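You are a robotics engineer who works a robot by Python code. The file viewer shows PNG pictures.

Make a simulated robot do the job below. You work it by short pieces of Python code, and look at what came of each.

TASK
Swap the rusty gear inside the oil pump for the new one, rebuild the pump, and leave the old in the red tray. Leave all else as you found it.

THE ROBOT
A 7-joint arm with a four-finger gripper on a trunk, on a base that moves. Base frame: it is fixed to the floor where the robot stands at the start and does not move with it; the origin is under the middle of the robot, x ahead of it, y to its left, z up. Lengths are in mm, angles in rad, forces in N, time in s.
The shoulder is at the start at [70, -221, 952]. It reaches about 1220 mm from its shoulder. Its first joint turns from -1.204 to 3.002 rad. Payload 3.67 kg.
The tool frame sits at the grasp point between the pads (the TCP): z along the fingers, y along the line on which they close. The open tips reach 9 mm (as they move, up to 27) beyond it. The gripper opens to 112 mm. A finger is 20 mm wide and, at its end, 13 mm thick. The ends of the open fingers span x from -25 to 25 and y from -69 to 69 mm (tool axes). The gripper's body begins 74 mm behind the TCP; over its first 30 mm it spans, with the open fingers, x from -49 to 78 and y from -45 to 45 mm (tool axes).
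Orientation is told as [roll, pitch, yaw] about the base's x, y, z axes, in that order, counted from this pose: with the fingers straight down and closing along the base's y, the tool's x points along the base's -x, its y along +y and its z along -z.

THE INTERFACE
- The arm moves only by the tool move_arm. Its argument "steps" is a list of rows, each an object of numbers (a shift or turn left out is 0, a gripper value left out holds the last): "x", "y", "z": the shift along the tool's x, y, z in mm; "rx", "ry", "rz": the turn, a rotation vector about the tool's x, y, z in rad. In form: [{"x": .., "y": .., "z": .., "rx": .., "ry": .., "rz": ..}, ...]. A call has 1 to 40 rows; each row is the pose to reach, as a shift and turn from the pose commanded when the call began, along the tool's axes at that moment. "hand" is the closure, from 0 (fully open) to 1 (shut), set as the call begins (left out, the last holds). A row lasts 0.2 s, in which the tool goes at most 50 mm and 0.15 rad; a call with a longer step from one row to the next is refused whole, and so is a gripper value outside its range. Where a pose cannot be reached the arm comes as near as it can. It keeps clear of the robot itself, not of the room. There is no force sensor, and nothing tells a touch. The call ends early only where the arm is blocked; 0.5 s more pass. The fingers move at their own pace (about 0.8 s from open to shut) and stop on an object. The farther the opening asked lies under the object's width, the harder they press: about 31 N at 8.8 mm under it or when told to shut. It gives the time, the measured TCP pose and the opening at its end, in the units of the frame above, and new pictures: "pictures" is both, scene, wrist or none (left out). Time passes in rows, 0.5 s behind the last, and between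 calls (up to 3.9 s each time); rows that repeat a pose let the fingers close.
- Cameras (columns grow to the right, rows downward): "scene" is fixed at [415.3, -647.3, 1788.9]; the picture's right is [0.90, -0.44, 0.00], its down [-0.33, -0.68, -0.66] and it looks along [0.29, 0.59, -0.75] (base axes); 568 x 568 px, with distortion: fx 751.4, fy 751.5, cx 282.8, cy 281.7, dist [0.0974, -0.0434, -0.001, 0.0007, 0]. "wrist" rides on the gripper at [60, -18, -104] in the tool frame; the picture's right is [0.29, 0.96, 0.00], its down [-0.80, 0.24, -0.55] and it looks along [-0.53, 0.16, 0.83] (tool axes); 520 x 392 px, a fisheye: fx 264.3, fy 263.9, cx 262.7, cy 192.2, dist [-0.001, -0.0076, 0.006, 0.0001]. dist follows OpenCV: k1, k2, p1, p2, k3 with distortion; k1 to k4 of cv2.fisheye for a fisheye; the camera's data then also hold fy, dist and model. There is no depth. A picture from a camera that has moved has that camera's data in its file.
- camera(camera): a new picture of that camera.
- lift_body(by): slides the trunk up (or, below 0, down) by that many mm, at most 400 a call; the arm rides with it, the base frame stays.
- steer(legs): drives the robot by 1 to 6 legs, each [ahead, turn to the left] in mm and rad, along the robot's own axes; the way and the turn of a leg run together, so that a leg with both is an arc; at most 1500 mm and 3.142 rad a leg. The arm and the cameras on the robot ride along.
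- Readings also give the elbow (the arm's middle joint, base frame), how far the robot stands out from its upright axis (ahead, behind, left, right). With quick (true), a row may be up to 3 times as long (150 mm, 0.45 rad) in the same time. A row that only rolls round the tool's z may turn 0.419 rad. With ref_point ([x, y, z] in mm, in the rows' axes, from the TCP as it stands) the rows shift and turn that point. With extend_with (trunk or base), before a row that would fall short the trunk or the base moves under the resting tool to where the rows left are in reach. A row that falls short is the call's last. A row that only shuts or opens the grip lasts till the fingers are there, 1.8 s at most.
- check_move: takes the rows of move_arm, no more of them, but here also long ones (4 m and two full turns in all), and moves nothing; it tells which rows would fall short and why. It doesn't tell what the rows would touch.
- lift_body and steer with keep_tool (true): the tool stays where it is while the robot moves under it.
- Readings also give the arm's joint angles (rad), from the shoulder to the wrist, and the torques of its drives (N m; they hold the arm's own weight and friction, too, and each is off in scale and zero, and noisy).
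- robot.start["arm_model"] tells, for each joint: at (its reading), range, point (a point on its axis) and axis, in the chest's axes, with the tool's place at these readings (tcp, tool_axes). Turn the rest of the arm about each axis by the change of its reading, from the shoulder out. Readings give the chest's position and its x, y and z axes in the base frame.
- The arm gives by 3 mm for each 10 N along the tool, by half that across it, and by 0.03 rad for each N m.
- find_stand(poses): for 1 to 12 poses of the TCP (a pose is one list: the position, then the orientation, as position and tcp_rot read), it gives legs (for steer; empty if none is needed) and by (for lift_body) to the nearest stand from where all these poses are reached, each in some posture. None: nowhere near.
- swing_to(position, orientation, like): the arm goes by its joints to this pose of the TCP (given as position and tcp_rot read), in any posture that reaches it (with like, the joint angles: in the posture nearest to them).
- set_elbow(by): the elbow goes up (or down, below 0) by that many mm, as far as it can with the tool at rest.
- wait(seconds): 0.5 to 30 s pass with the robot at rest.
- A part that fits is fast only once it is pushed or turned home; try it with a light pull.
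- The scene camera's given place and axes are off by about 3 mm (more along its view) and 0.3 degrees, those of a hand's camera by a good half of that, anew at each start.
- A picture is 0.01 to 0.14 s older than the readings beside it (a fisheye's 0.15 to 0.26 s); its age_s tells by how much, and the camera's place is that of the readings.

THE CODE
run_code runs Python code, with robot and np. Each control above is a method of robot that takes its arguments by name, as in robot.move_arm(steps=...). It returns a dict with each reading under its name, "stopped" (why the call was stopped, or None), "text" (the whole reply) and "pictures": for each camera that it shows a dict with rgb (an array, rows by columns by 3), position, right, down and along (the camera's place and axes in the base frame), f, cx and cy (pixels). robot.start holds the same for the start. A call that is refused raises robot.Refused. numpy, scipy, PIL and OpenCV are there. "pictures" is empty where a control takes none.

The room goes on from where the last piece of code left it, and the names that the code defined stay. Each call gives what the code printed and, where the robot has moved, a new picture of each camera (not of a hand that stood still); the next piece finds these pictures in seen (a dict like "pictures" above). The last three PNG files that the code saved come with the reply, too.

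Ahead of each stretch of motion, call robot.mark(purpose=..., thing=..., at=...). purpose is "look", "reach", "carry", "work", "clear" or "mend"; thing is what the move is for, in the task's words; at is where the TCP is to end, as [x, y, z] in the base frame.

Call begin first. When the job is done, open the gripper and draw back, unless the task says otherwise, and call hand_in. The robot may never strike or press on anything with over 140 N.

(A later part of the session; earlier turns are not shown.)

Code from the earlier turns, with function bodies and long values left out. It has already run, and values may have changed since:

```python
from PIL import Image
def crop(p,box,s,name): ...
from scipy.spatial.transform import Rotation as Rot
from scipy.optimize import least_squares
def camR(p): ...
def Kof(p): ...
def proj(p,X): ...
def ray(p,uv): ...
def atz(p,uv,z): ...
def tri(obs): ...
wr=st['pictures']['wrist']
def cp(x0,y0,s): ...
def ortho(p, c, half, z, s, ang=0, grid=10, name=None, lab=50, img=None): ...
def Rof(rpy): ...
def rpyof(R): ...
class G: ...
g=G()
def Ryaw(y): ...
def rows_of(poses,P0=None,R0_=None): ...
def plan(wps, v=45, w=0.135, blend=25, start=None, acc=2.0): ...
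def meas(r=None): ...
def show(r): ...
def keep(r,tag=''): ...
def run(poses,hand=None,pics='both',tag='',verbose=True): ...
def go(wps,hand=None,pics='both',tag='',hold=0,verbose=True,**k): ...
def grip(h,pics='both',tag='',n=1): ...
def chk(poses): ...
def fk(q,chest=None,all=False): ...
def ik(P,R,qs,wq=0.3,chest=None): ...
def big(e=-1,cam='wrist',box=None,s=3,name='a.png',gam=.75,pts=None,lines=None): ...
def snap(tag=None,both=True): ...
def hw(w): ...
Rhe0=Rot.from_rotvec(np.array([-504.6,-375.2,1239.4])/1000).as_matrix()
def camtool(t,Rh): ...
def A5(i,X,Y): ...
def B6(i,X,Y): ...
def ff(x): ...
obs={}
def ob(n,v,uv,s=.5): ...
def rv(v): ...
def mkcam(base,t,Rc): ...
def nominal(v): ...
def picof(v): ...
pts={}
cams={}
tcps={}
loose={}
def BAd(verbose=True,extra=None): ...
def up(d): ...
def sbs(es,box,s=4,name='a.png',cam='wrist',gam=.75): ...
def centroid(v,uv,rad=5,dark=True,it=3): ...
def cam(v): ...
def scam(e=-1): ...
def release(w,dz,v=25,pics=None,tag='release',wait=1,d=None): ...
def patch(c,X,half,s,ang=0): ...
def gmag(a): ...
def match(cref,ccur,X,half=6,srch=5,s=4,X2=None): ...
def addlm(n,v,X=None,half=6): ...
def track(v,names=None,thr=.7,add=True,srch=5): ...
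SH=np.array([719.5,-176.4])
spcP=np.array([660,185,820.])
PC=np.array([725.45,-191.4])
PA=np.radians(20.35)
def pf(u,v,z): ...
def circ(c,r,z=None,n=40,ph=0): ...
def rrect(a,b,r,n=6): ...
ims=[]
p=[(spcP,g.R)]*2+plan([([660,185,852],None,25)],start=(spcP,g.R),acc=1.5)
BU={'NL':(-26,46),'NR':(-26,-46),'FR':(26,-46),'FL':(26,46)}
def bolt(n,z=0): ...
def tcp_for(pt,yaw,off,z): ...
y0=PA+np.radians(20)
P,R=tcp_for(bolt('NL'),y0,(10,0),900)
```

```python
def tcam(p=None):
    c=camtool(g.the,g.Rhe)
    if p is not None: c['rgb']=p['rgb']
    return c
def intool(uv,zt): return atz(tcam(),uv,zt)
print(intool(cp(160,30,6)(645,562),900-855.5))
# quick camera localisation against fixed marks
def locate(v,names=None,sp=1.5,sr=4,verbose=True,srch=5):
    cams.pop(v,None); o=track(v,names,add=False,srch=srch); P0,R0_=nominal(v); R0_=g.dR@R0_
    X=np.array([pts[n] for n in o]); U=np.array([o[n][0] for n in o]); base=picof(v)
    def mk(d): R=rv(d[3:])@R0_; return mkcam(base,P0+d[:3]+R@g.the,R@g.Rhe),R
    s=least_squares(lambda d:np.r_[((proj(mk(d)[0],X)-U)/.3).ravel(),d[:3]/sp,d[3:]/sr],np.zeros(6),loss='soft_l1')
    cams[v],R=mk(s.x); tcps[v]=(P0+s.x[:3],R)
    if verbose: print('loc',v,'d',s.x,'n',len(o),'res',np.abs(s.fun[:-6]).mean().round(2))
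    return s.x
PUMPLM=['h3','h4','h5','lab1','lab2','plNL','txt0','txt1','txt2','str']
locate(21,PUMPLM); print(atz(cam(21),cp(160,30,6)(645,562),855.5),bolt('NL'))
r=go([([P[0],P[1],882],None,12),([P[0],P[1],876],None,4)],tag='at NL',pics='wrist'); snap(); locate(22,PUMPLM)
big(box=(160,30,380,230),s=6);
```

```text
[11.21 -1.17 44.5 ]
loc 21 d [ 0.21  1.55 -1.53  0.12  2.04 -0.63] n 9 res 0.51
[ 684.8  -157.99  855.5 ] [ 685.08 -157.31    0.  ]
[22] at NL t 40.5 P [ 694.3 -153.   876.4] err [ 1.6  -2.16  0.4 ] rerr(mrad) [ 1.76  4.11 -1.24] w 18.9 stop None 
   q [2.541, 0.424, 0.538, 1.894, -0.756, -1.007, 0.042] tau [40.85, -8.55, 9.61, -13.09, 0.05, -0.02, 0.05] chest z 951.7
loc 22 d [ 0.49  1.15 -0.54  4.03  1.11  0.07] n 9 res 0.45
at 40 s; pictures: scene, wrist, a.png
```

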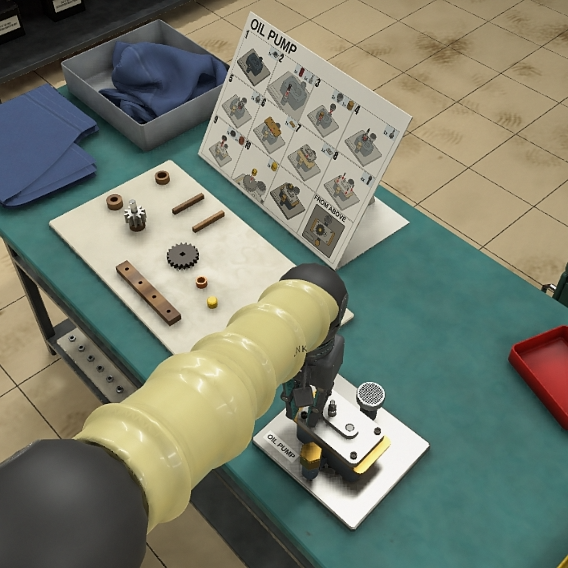

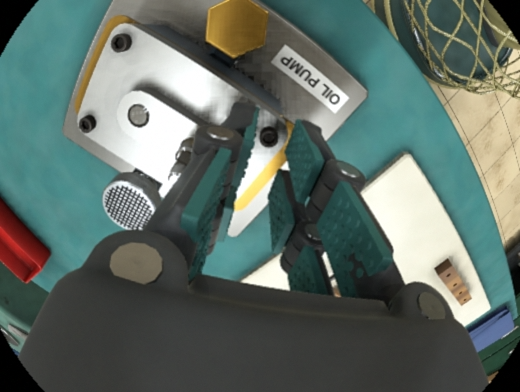

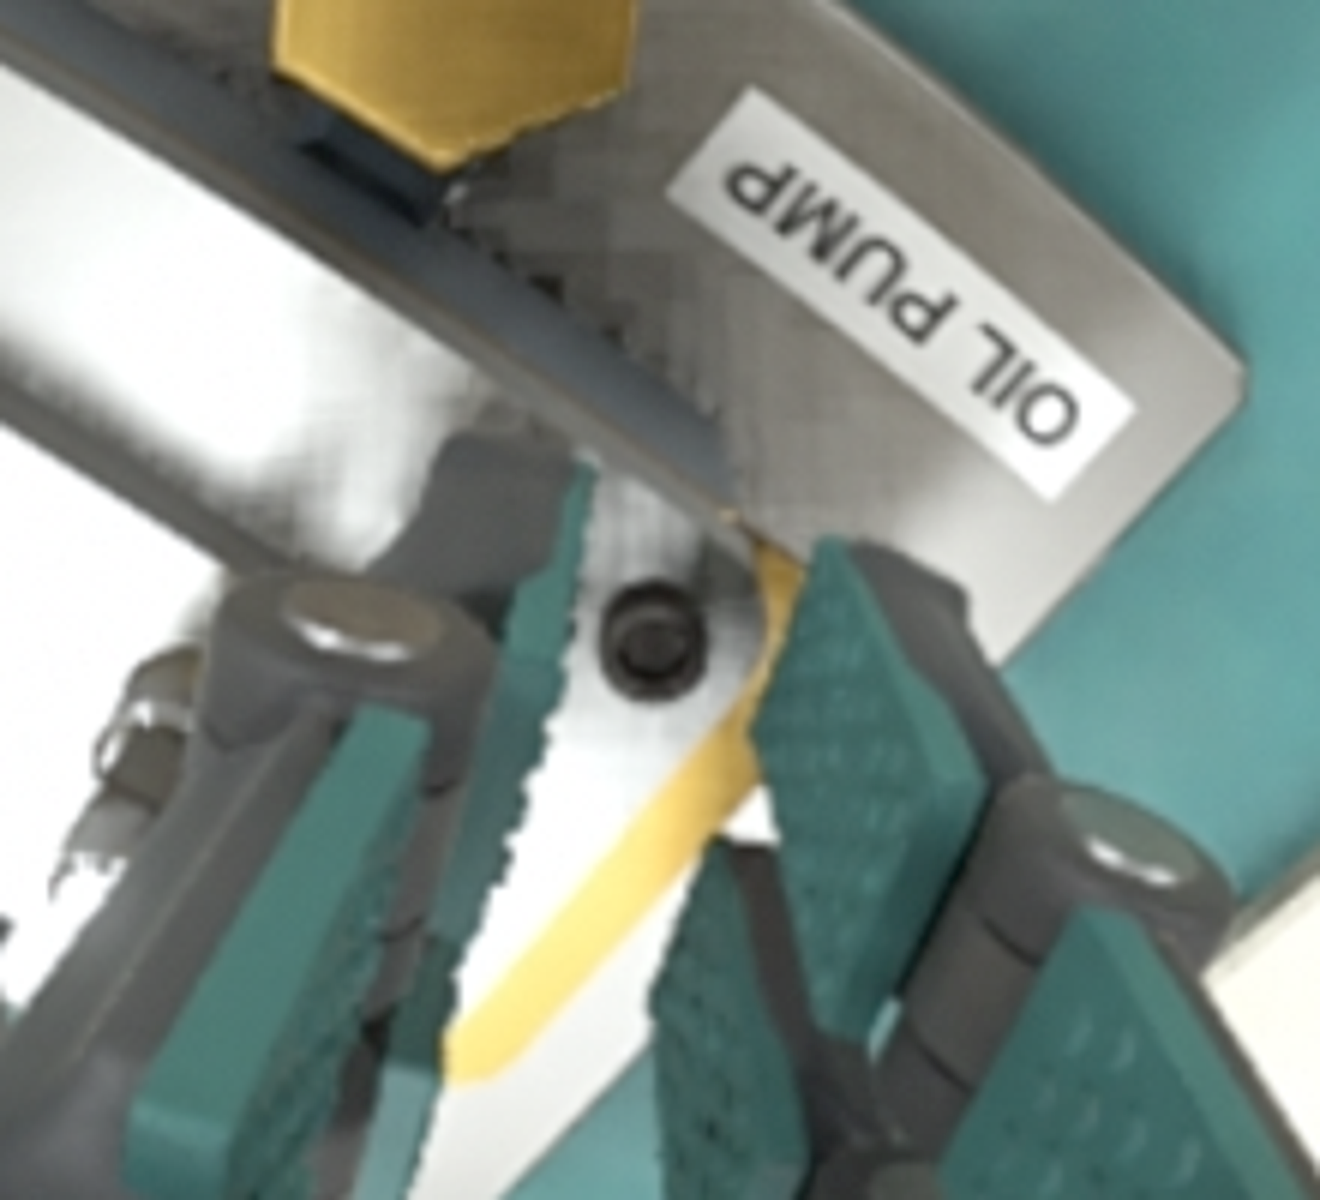

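```python
print(intool(cp(160,30,6)(654,651),875.5-855.5))
P,R=tcp_for(bolt('NL')+[-.3,-1.1,0],y0,(10,0),873.5)
r=go([(P,R,3)],tag='at NL2',pics=None,acc=1); snap(); locate(23,PUMPLM)
r=grip(1,tag='NL gripped',pics=None); snap(); locate(24,PUMPLM)
sbs([23,24],(210,70,330,200),s=7)
```

```text
[11.6  -0.93 20.  ]
[23] at NL2 t 41.1 P [ 693.2 -153.4  875.9] err [ 0.8  -1.46  2.4 ] rerr(mrad) [ 0.23  2.82 -1.24] w 18.9 stop None 
   q [2.543, 0.424, 0.534, 1.897, -0.757, -1.004, 0.044] tau [39.69, -8.2, 9.01, -11.26, 0.01, 0.04, 0.25] chest z 951.7
loc 23 d [-0.1   1.52  0.37  1.73  1.71 -1.37] n 8 res 0.38
[24] NL gripped t 41.7 P [ 694.  -152.6  874.1] err [ 1.6  -0.66  0.6 ] rerr(mrad) [-0.23 -2.82 -2.24] w 10.2 stop None 
   q [2.543, 0.422, 0.534, 1.897, -0.759, -1.002, 0.044] tau [39.6, -8.57, 9.8, -11.4, 0.41, -0.15, 0.12] chest z 951.7
loc 24 d [ 0.1   1.02 -0.17  1.13 -1.7  -1.12] n 9 res 0.88
at 42 s; pictures: scene, wrist, a.png
```

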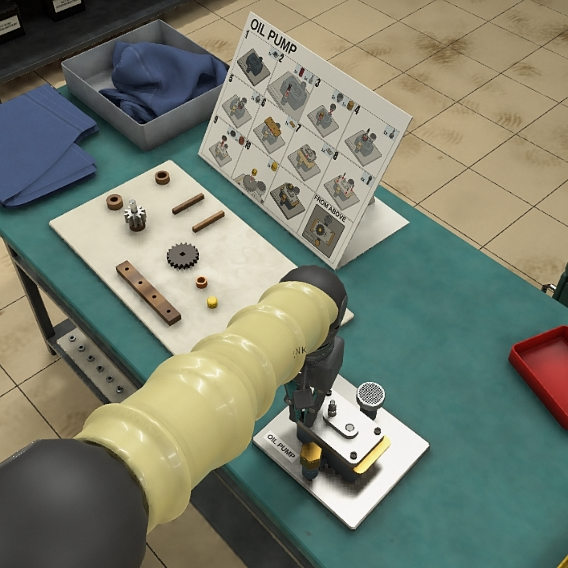

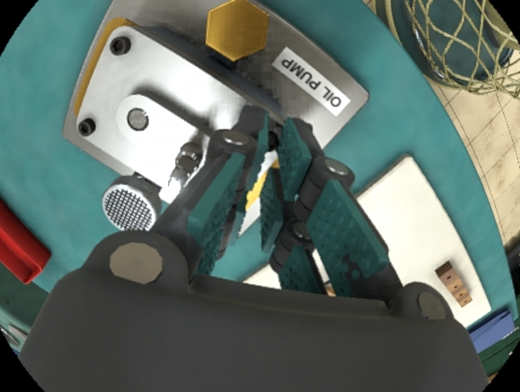

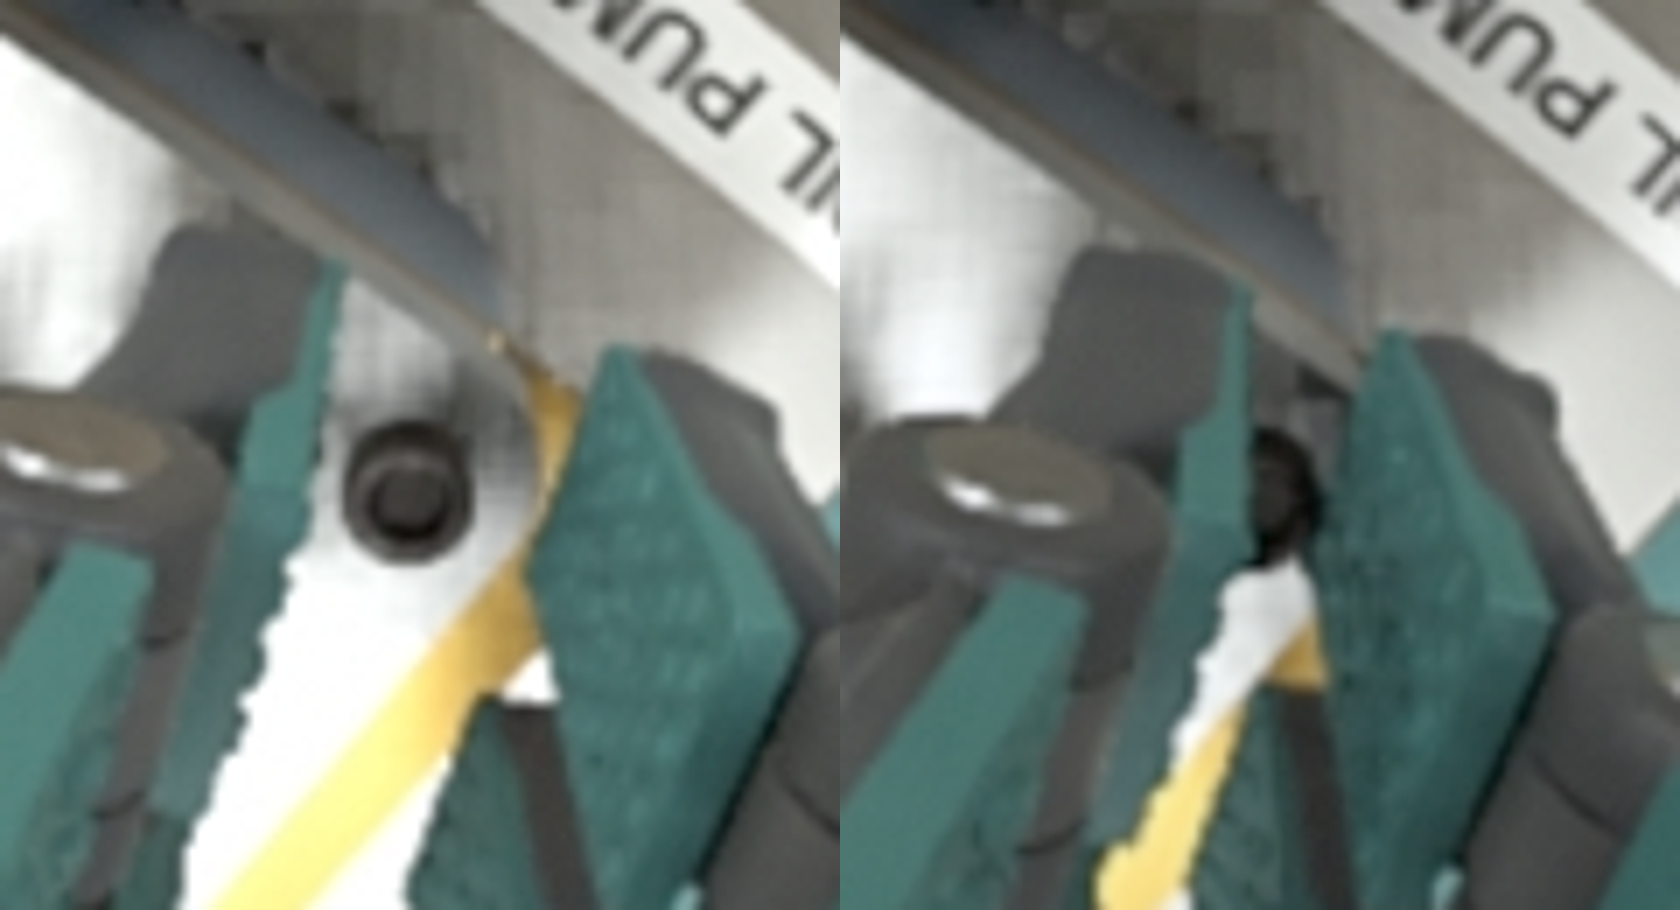

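```python
robot.mark(purpose='work',thing='near left cover bolt',at=[g.P[0],g.P[1],879])
r=go([(up(5.5),None,3)],tag='pull NL',acc=1,pics=None); snap(); locate(25,PUMPLM)
sbs([24,25],(210,70,330,200),s=7)
def pumpshift(e=-1):
    o={}
    for n,X in (('txt',pts['txt1']),('str',pts['str']),('plNL',pts['plNL']),('plNR',pf(-85,-95,793)),('hex',pf(-62,0,852))):
        uv,s_=match(cams['s'],scam(e),X,10,6,3)
        if uv is not None: o[n]=(np.round(atz(cams['s'],uv,X[2])-X,1)[:2].tolist(),round(s_,2))
    return o
for e in(19,23,24,25): print(e,pumpshift(e))
```

```text
[25] pull NL t 42.6 P [ 694.  -152.7  874.1] err [ 1.6  -0.76 -4.9 ] rerr(mrad) [ 2.59 -3.05 -2.24] w 10.2 stop None 
   q [2.545, 0.424, 0.532, 1.899, -0.757, -1.002, 0.042] tau [46.98, -7.66, 11.52, -16.07, -0.05, -0.19, 0.01] chest z 951.5
loc 25 d [ 0.07  1.08 -5.37  0.57 -2.11 -1.47] n 9 res 0.75
19 {'txt': ([0.0, 0.0], 1.0), 'str': ([-0.0, -0.0], 1.0), 'plNL': ([0.0, 0.0], 1.0), 'plNR': ([0.0, 0.0], 1.0), 'hex': ([-0.0, -0.1], 0.99)}
23 {'txt': ([0.0, 0.0], 0.98), 'str': ([0.0, -0.0], 1.0), 'plNL': ([0.0, -0.0], 0.88), 'plNR': ([0.0, 0.0], 1.0), 'hex': ([-0.1, -0.0], 0.63)}
24 {'txt': ([0.0, 0.0], 0.98), 'str': ([-0.0, 0.0], 1.0), 'plNL': ([0.0, 0.0], 0.87), 'plNR': ([0.0, 0.0], 1.0), 'hex': ([-0.1, -0.5], 0.61)}
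25 {'txt': ([0.0, 0.0], 0.98), 'str': ([-0.0, 0.0], 1.0), 'plNL': ([0.0, -0.1], 0.84), 'plNR': ([0.0, 0.0], 1.0), 'hex': ([-0.1, -0.5], 0.58)}
at 43 s; pictures: scene, wrist, a.png
```

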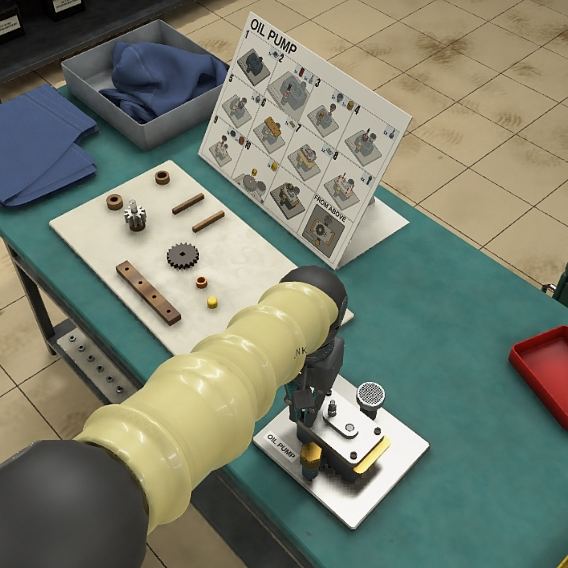

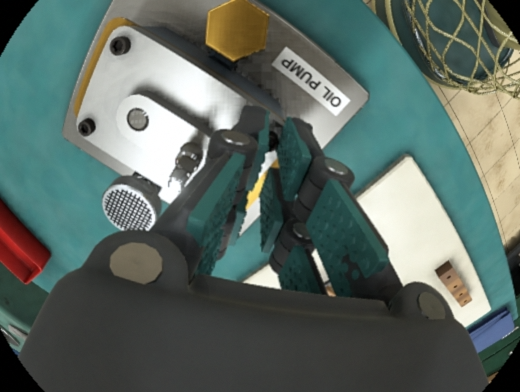

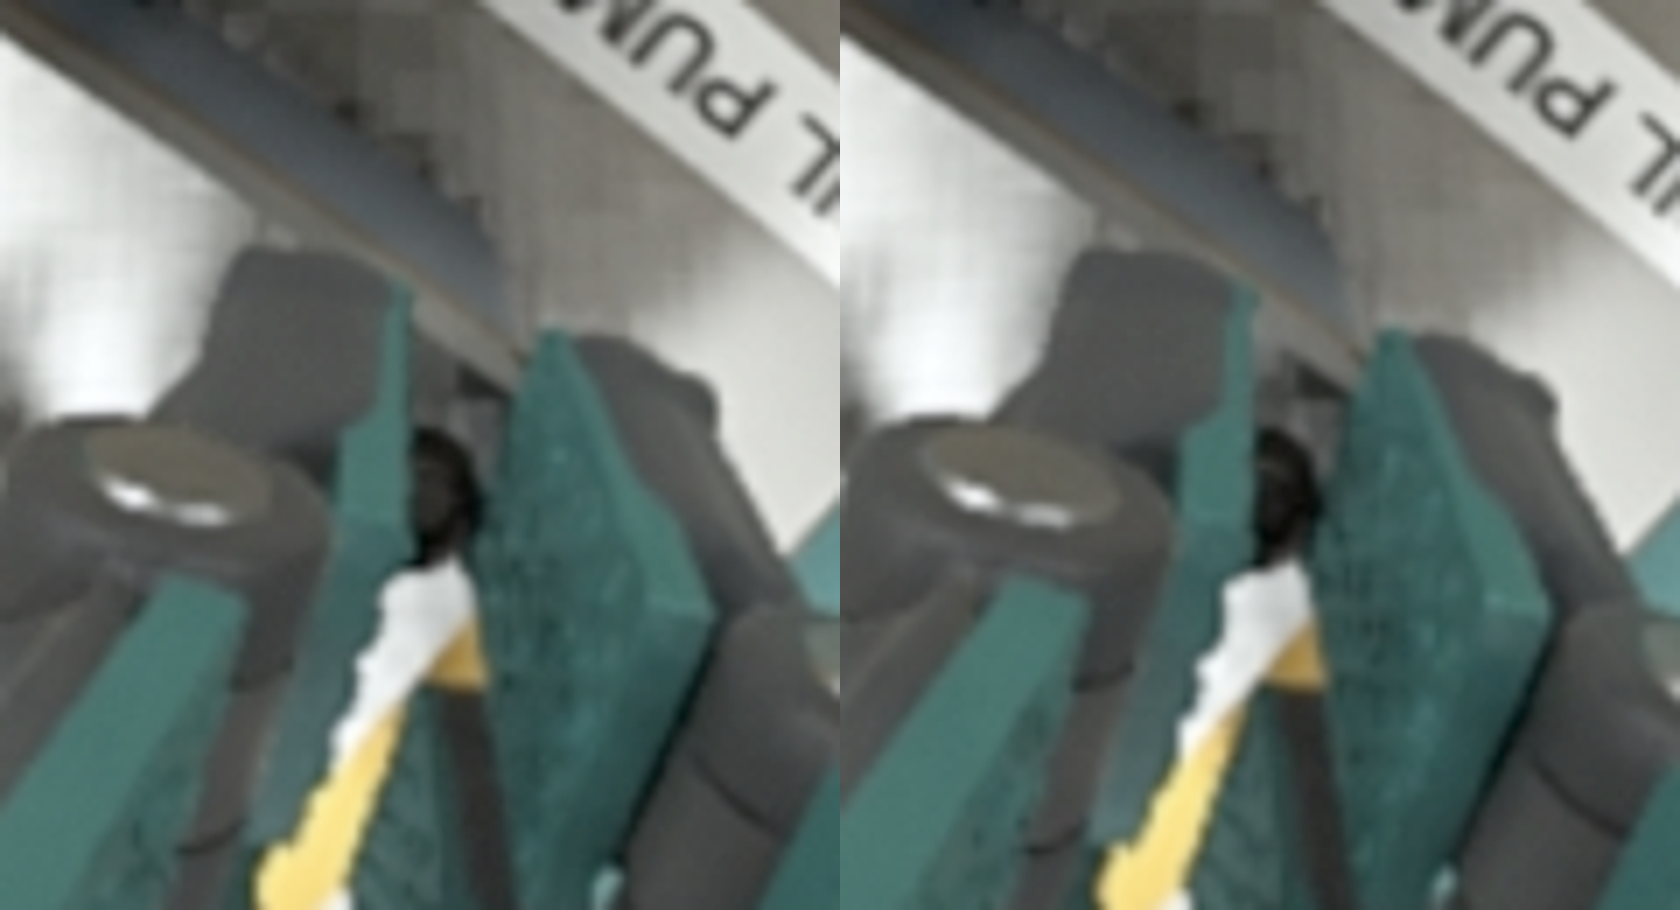

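```python
off=intool(cp(210,70,7)(408,500),18.7); print(off)
def orbit(dth,off,dz=0,step=.14,P0=None,R0_=None,ease=True):
    P0=g.P if P0 is None else P0; R0_=g.R if R0_ is None else R0_
    piv=P0+R0_@np.array([off[0],off[1],off[2] if len(off)>2 else 0.]); L=abs(dth)/step; a=min(1.5,L) if ease else 1e-6
    n=max(1,int(np.ceil(L+a-1e-5))); tt=np.linspace(0,L+a,n+1)[1:]
    s=np.clip(np.where(tt<a,tt**2/(2*a),np.where(tt>L,L-(L+a-tt)**2/(2*a),tt-a/2))/L,0,1); out=[]
    for k in s:
        Q=Rot.from_rotvec([0,0,dth*k]).as_matrix(); out.append((piv+Q@(P0-piv)+[0,0,dz*k],Q@R0_))
    return out
robot.mark(purpose='work',thing='near left cover bolt',at=[g.P[0],g.P[1],875])
r=run(orbit(np.radians(35),(11.3,0),dz=-3.5,step=.1),tag='turn NL',pics=None); snap(); locate(26,PUMPLM)
sbs([25,26],(210,70,330,200),s=7,gam=.5); print(pumpshift())
```

```text
[10.48 -0.99 18.7 ]
[26] turn NL t 44.7 P [ 688.  -151.   874.9] err [ 1.36 -2.68 -0.6 ] rerr(mrad) [ 1.43 -2.44  0.89] w 9.5 stop None 
   q [2.48, 0.513, 0.654, 1.911, -0.883, -1.082, -0.466] tau [42.65, -11.11, 14.4, -11.71, 0.54, 0.53, 0.1] chest z 950.8
loc 26 d [ 0.79  0.57 -1.71 -0.37 -2.95 -2.87] n 8 res 0.97
{'txt': ([0.0, -0.0], 0.84), 'str': ([-0.0, 0.0], 1.0), 'plNR': ([0.0, 0.0], 1.0), 'hex': ([-0.0, -0.2], 0.68)}
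at 45 s; pictures: scene, wrist, a.png
```

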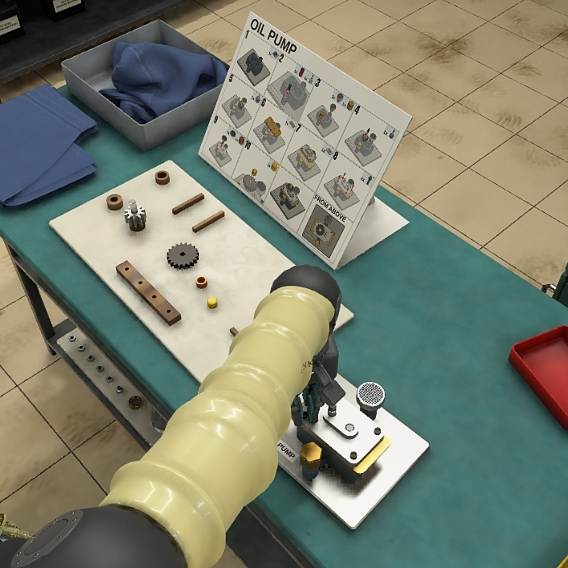

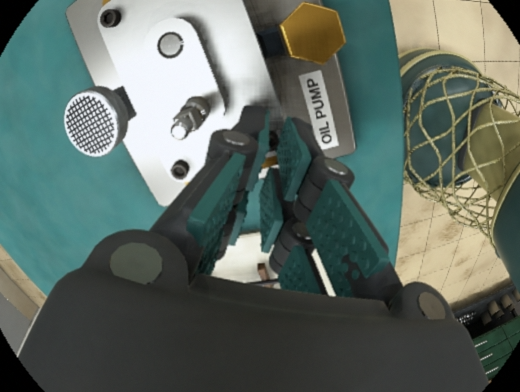

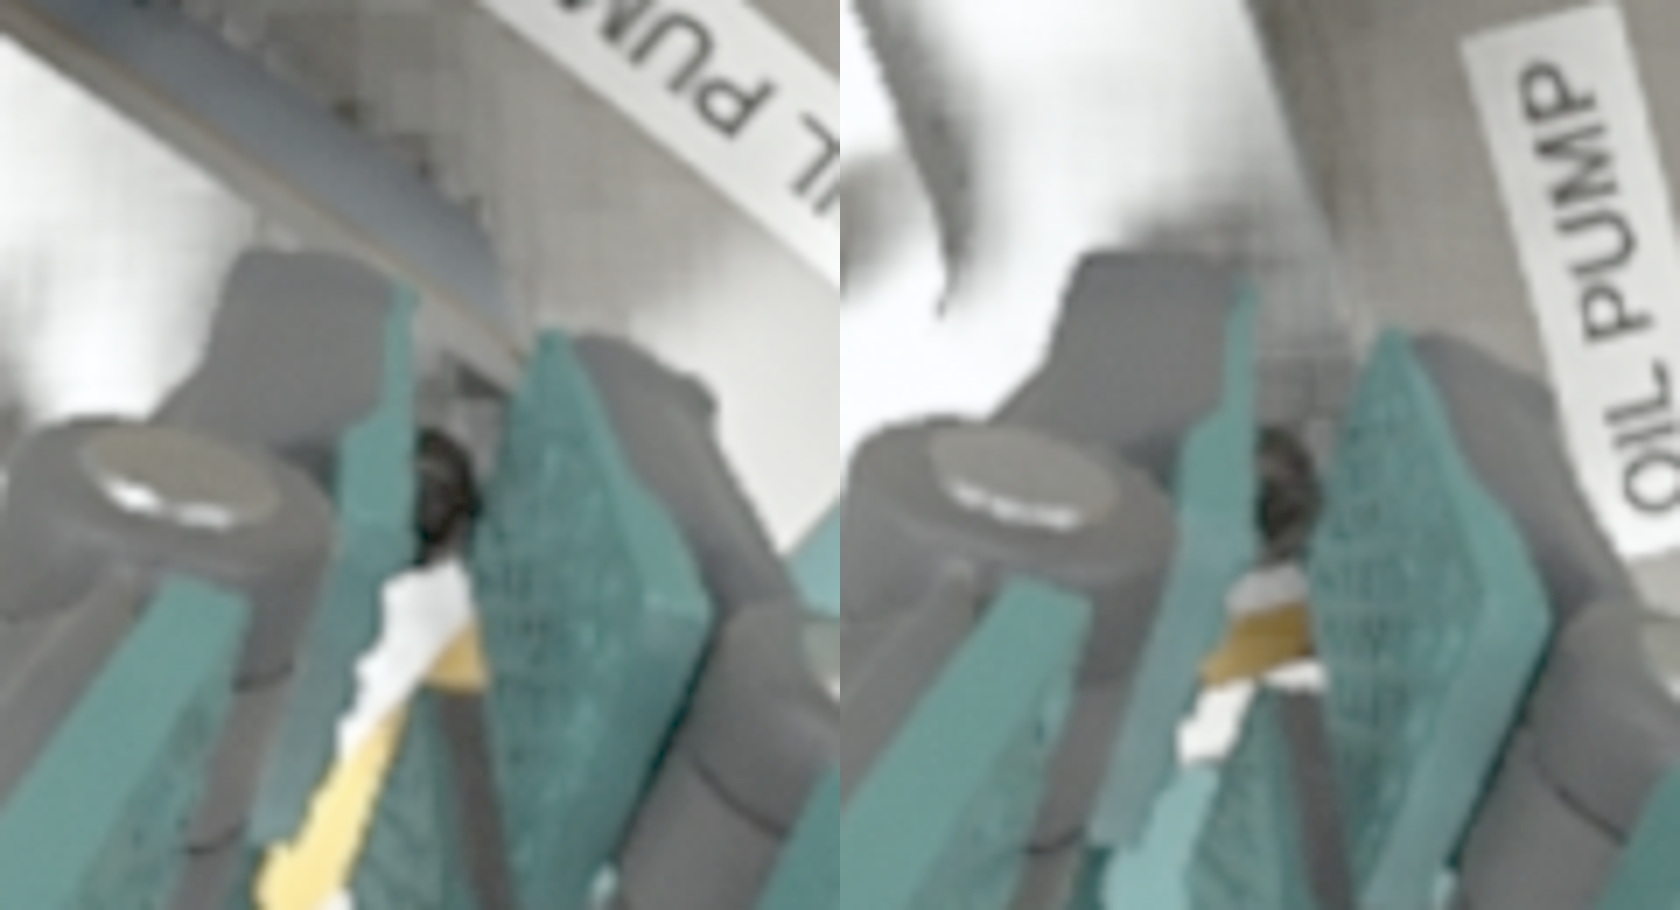

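```python
r=run(orbit(np.radians(115),(11.0,0),dz=1.0,step=.145),tag='turn NL2',pics=None); snap(); locate(27,PUMPLM)
sbs([26,27],(210,70,330,200),s=7,gam=.5); print(pumpshift())
```

```text
[27] turn NL2 t 48.3 P [ 675.1 -161.2  875.6] err [ 2.06 -0.26 -0.9 ] rerr(mrad) [ 1.16 -0.8  -1.05] w 8.5 stop None 
   q [2.281, 0.716, 0.963, 1.946, -1.115, -1.309, -2.314] tau [44.43, -10.38, 15.72, -7.78, 0.52, -1.01, 0.27] chest z 953.7
Traceback (most recent call last):
  File "code35", line 2, in <module>
    r=run(orbit(np.radians(115),(11.0,0),dz=1.0,step=.145),tag='turn NL2',pics=None); snap(); locate(27,PUMPLM)
                                                                                              ~~~~~~^^^^^^^^^^^
  File "code31", line 13, in locate
    s=least_squares(lambda d:np.r_[((proj(mk(d)[0],X)-U)/.3).ravel(),d[:3]/sp,d[3:]/sr],np.zeros(6),loss='soft_l1')
  File "code31", line 13, in <lambda>
    s=least_squares(lambda d:np.r_[((proj(mk(d)[0],X)-U)/.3).ravel(),d[:3]/sp,d[3:]/sr],np.zeros(6),loss='soft_l1')
                                     ~~~~^^^^^^^^^^^^
  File "code2", line 15, in proj
    return np.stack([u*p['f']+p['cx'],v*p['fy']+p['cy']],-1).reshape(sh[:-1]+(2,))
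           ~~~~~~~~~~~~~~~~~~~~~~~~~~~~~~~~~~~~~~~~~~~~~~~~~~~~~~~~~^^^^^^^^^^^^^^
ValueError: cannot reshape array of size 0 into shape (2,)
at 48 s; pictures: scene, wrist
```

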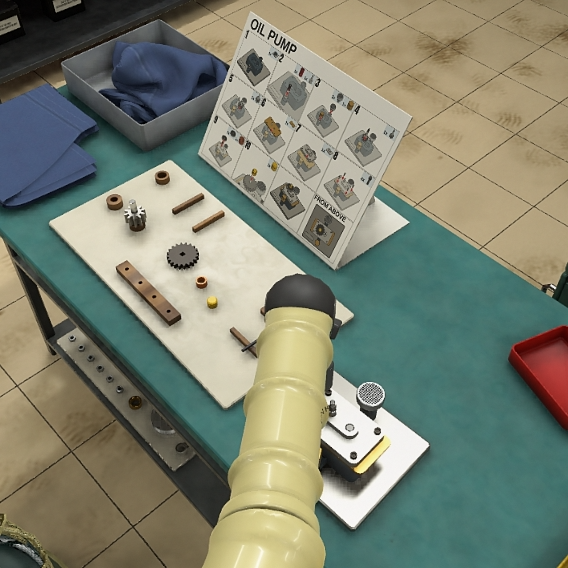

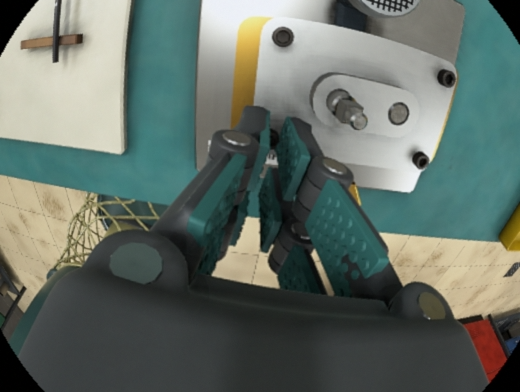

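```python
sbs([26,27],(210,70,330,200),s=7,gam=.5); big(27,box=(220,0,480,200),s=6,name='b.png'); big(26,box=(50,0,370,220),s=5,name='c.png'); print(pumpshift())
```

```text
{'txt': ([-4.3, 0.9], 0.3), 'str': ([-0.0, 0.0], 0.96), 'plNR': ([-0.0, 0.0], 0.99), 'hex': ([-5.0, -5.7], 0.51)}
at 48 s; pictures: a.png, b.png, c.png
```

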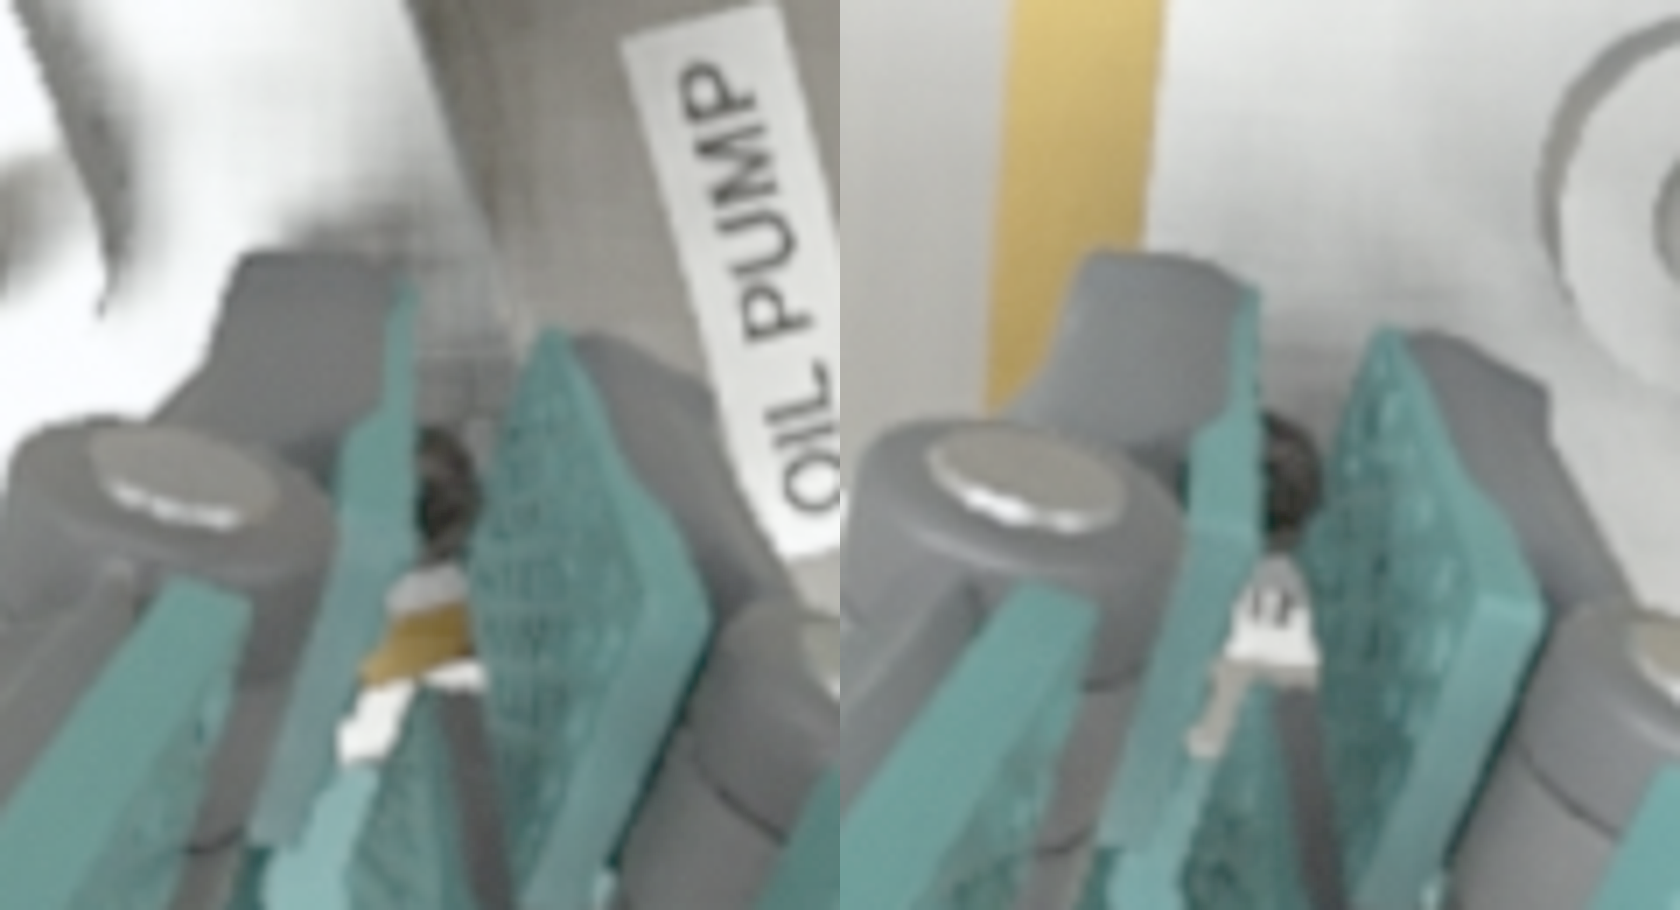

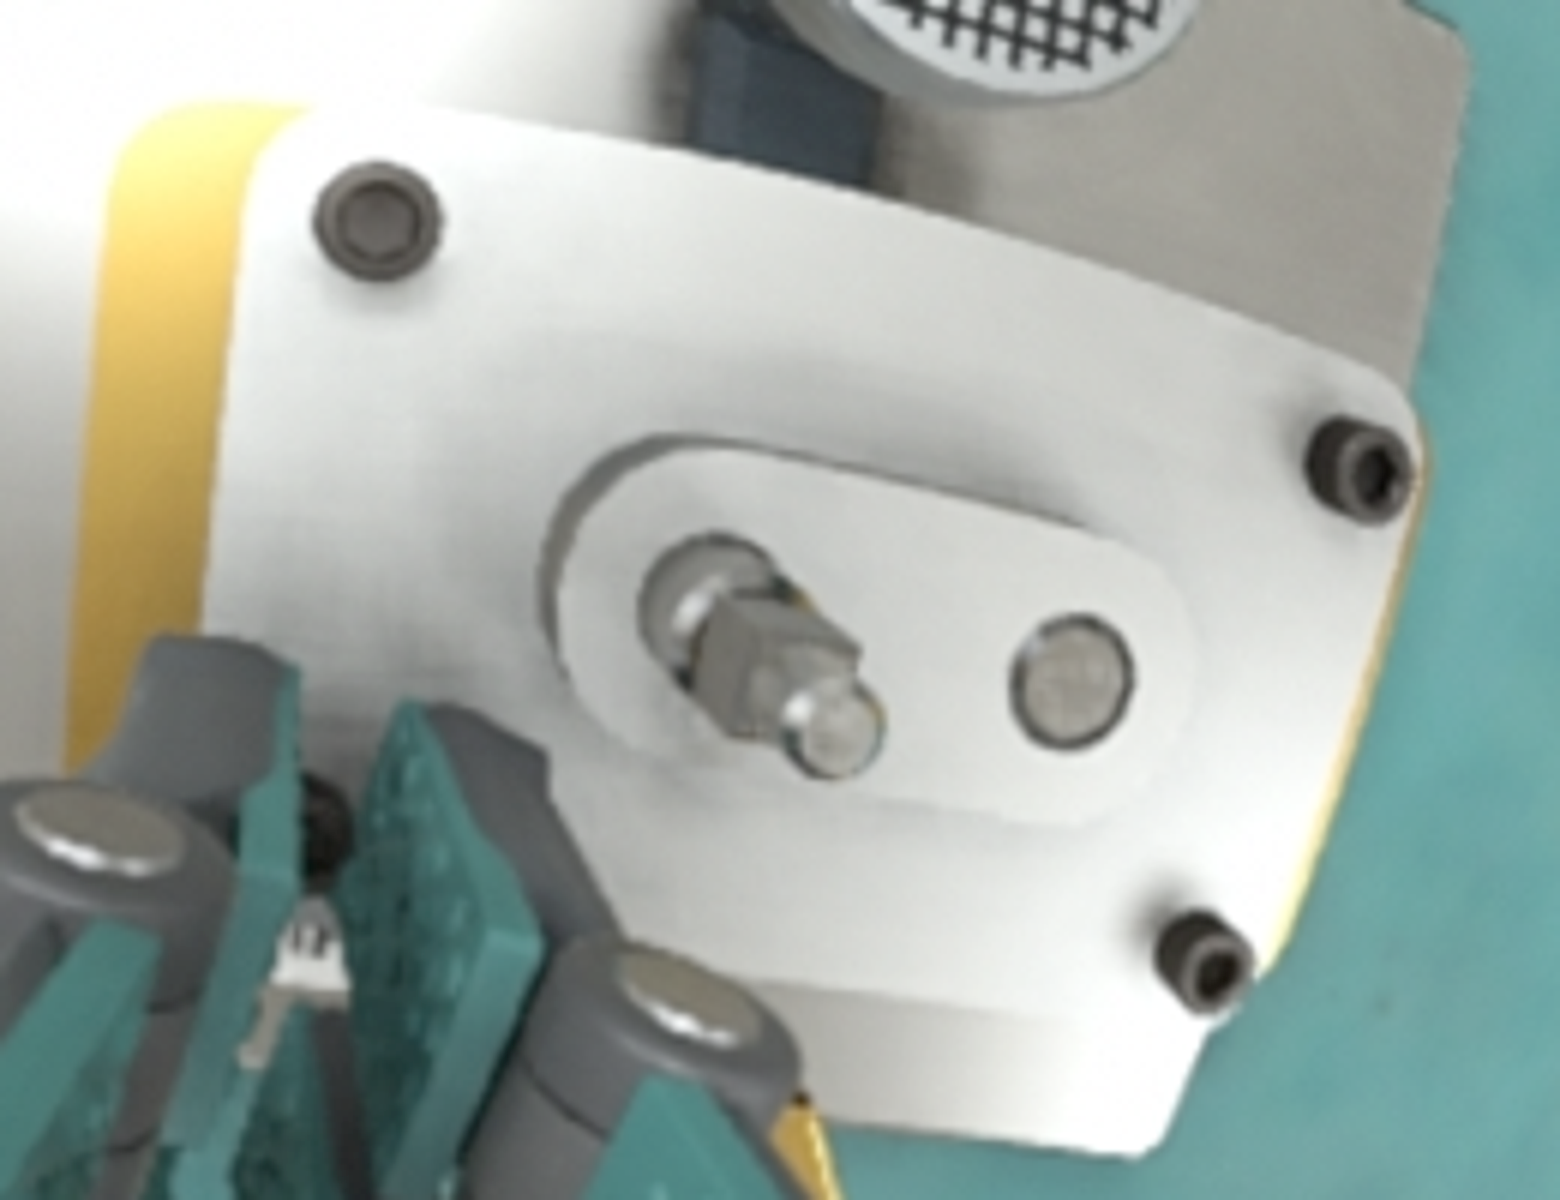

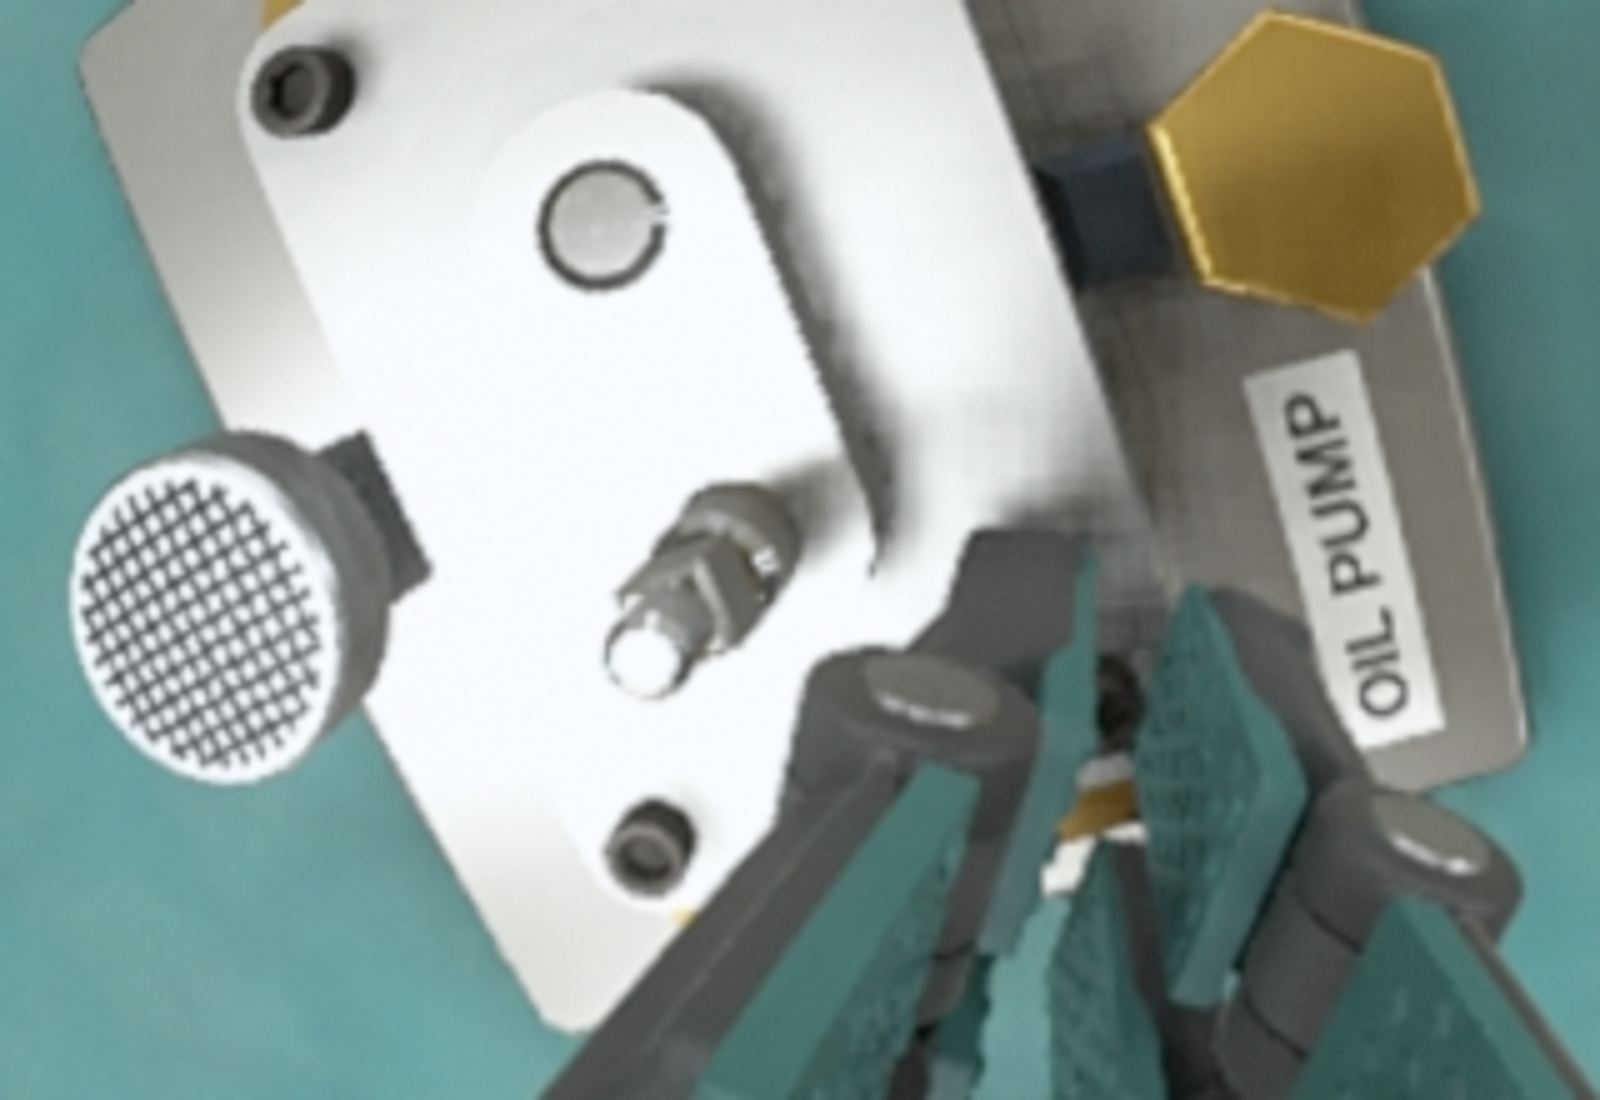

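```python
for n in('bNR','bNL','bFR','bFL'): obs[n]=[(v,uv,1.2) for v,uv,s_ in obs[n] if v not in('s','st')]
obs['stub']=[(v,uv,s_ if v!='s' else 1) for v,uv,s_ in obs['stub']]; obs.pop('spacer')
A=cp(220,0,6); B=cp(50,0,5)
for n,uv in [('bFL',(378,220)),('bFR',(1376,478)),('bNR',(1218,972)),('idler',(1072,682)),('stub',(833,730))]: ob(n,27,A(*uv),.35)
for n,uv in [('bFR',(290,98)),('idler',(603,226)),('stub',(646,658)),('bFL',(646,855)),('h6',(1268,10)),('h1',(1440,50)),('h2',(1481,208)),('h3',(1367,324)),('h4',(1200,284)),('h5',(1147,130)),('str',(207,617))]: ob(n,26,B(*uv),.4)
ob('keyend',27,(56,61.5),.6); ob('matNR',27,(127,152.5),.8)
ob('bNL',23,cp(210,70,7)(408,500),.35); ob('bNL',21,cp(160,30,6)(645,563),.35); ob('bNL',22,cp(160,30,6)(654,651),.35)
for v in(21,22,23): ob('idler',v,centroid(v,proj(cam(v),pts['idler']),13),.5)
for v in(21,22,23,25,26): track(v,['lab1','lab2','plNL','txt0','txt1','txt2']+(['h4','h5'] if v<26 else []))
loose.update({23:2,25:10,26:3,27:3,21:1.5})
cams.pop(27,None); BAd(False)
print('he',g.xf,'dR',Rot.from_matrix(g.dR).as_rotvec()*1000)
for v in tcps: print(v,tcps[v][0]-nominal(v)[0],Rot.from_matrix(tcps[v][1]@(g.dR@nominal(v)[1]).T).as_rotvec()*1000)
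for n in('bNL','bNR','bFR','bFL','idler','stub','str','keyend','keyshort','matNR','hole1','hole4','lab1'): print(n,pts[n],' '.join('%s:%.1f'%(v,np.linalg.norm(proj(cams[v],pts[n])-uv)) for v,uv,_ in obs[n]))
```

```text
he [  58.45  -18.35 -104.4    -0.38    2.61   -1.88    5.57   22.32   23.4    24.91    5.25    0.78    0.94    0.62] dR [-2.1   1.36  1.51]
1 [-0.08 -0.64 -0.1 ] [-5.24 -2.45 -1.66]
0 [-0.05 -0.61  0.26] [-3.5  -0.1  -1.23]
st [0.06 0.12 0.06] [ 1.59  0.12 -0.38]
3 [ 0.26  0.14 -0.56] [-3.92 -1.21 -1.25]
5 [0.43 0.   0.38] [2.04 1.3  2.29]
9 [-0.38 -0.54 -0.43] [1.14 0.11 1.12]
2 [-0.03 -0.15  1.02] [ 0.34  1.72 -2.27]
6 [ 0.02 -0.6   1.19] [2.2  3.18 3.29]
7 [-0.09  0.03  0.42] [1.12 1.6  3.47]
8 [-0.07  0.17 -2.57] [ 4.9  -0.67  3.23]
15 [-0.01 -1.23  0.33] [-0.1  -1.11  0.4 ]
11 [0.28 0.33 0.17] [3.87 1.81 1.21]
13 [-1.33  0.52  0.81] [ 0.19  2.29 -1.17]
14 [-0.23 -0.13 -0.76] [-1.97 -0.9   0.23]
16 [0.03 1.06 0.31] [1.09 1.45 1.15]
17 [-0.81  0.22  0.45] [1.01 0.08 1.46]
19 [0.62 0.84 3.32] [-0.89  1.05 -0.03]
21 [-0.03  1.1  -0.74] [-0.59  0.52 -0.65]
22 [ 0.3   1.04 -0.34] [ 0.91  0.58 -0.14]
23 [-0.23  1.15  0.91] [ 1.39  1.34 -0.15]
24 [ 0.1   1.02 -0.17] [ 0.91 -3.15 -1.03]
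25 [-0.27  1.14 -3.73] [-10.39  -6.23  -3.31]
26 [ 0.42  0.16 -0.68] [-2.45 -6.84 -3.2 ]
27 [1.27 1.38 0.01] [  5.18   6.24 -21.14]
bNL [ 684.83 -158.06  854.84] 1:0.6 0:0.3 3:0.8 15:0.5 9:0.1 17:0.7 11:0.3 23:0.2 21:0.1 22:0.3
bNR [ 716.49 -244.14  856.24] 1:0.2 0:0.6 3:0.8 15:0.5 9:0.2 17:0.8 11:1.1 27:0.2
bFR [ 764.73 -225.24  857.59] 0:2.1 27:0.1 26:0.2
bFL [ 733.74 -139.78  855.11] 15:1.2 27:0.2 26:0.2
idler [ 730.78 -207.5   860.59] 0:0.3 s:0.2 st:0.5 27:0.0 26:0.1 21:0.2 22:0.3 23:0.2
stub [ 719.35 -176.15  890.86] 9:0.6 s:0.7 11:0.2 15:0.5 27:0.0 26:0.4
str [ 788.52 -168.88  851.17] 0:0.4 s:0.8 st:0.7 26:0.2
keyend [662.95  15.66 805.1 ] 1:1.0 s:0.5 5:0.1 0:0.2 2:0.0 3:0.1 6:0.1 7:0.1 8:0.1 15:0.2 27:0.4
keyshort [743.43  70.97 804.25] 5:0.1 s:0.0 6:0.1 7:0.1 8:0.2 14:0.1 19:0.0
matNR [599.89 -62.98 791.38] 1:0.4 0:0.8 s:1.6 3:1.0 27:1.4
hole1 [585.15 143.44 806.84] 1:0.2 0:0.3 5:0.1 s:0.2 6:0.0 7:0.0 8:0.1
hole4 [553.06 264.62 806.84] 5:0.1 s:0.1 8:0.2 13:0.0 14:0.2 19:0.0
lab1 [ 629.17 -134.44  795.81] 1:0.2 s:0.3 0:0.3 2:0.1 3:0.0 9:0.1 15:0.2 11:0.2 16:0.1 17:0.1 21:0.1 22:0.1 23:0.2 25:0.1 26:0.2
at 48 s; pictures: none, as the robot has not moved
```

```python
def ncam(v):
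    P,R=nominal(v); R=g.dR@R; return mkcam(picof(v),P+R@g.the,R@g.Rhe)
ims=[ortho(c,pf(0,0,0),(45,75),850.5,6,ang=PA,grid=5,lab=10) for c in (ncam(27),cam(27),ncam(26),ncam(23))]
Image.fromarray(np.vstack([np.hstack(ims[:2]),np.hstack(ims[2:])])).save('a.png')
for v in(21,22,23,24,25,26,27):
    p=picof(v); Rr=camR(p).T@Rhe0.T; print(v,Rot.from_matrix(Rr@nominal(v)[1].T).as_rotvec()*1000, p['position']-Rr@[59.5,-19.7,-104.5]-nominal(v)[0], Rot.from_matrix(fk(g.log[v]['r']['joint angles'])[1]@nominal(v)[1].T).as_rotvec()*1000)
```

```text
21 [ 2.18  2.89 -2.92] [-0.16 -1.29 -0.78] [-0.81  0.12 -1.66]
22 [-0.08  1.07 -3.4 ] [ 0.06 -2.44  1.66] [ 0.69  0.54 -1.45]
23 [-0.04  0.56 -2.06] [-1.05 -1.1   1.78] [-0.62 -0.24 -4.19]
24 [-1.22 -0.46 -2.18] [-0.74 -1.52  1.26] [-2.15 -2.86 -1.98]
25 [ 1.1  -0.75 -2.62] [-0.99 -1.79 -5.12] [-0.73 -1.32 -2.53]
26 [ 0.6  -3.87  0.64] [-0.7  -1.98 -1.38] [-0.65 -4.64  1.31]
27 [ 1.03 -3.67  0.12] [ 3.76 -3.32 -0.03] [ 0.25 -3.74 -0.81]
at 48 s; pictures: a.png
```

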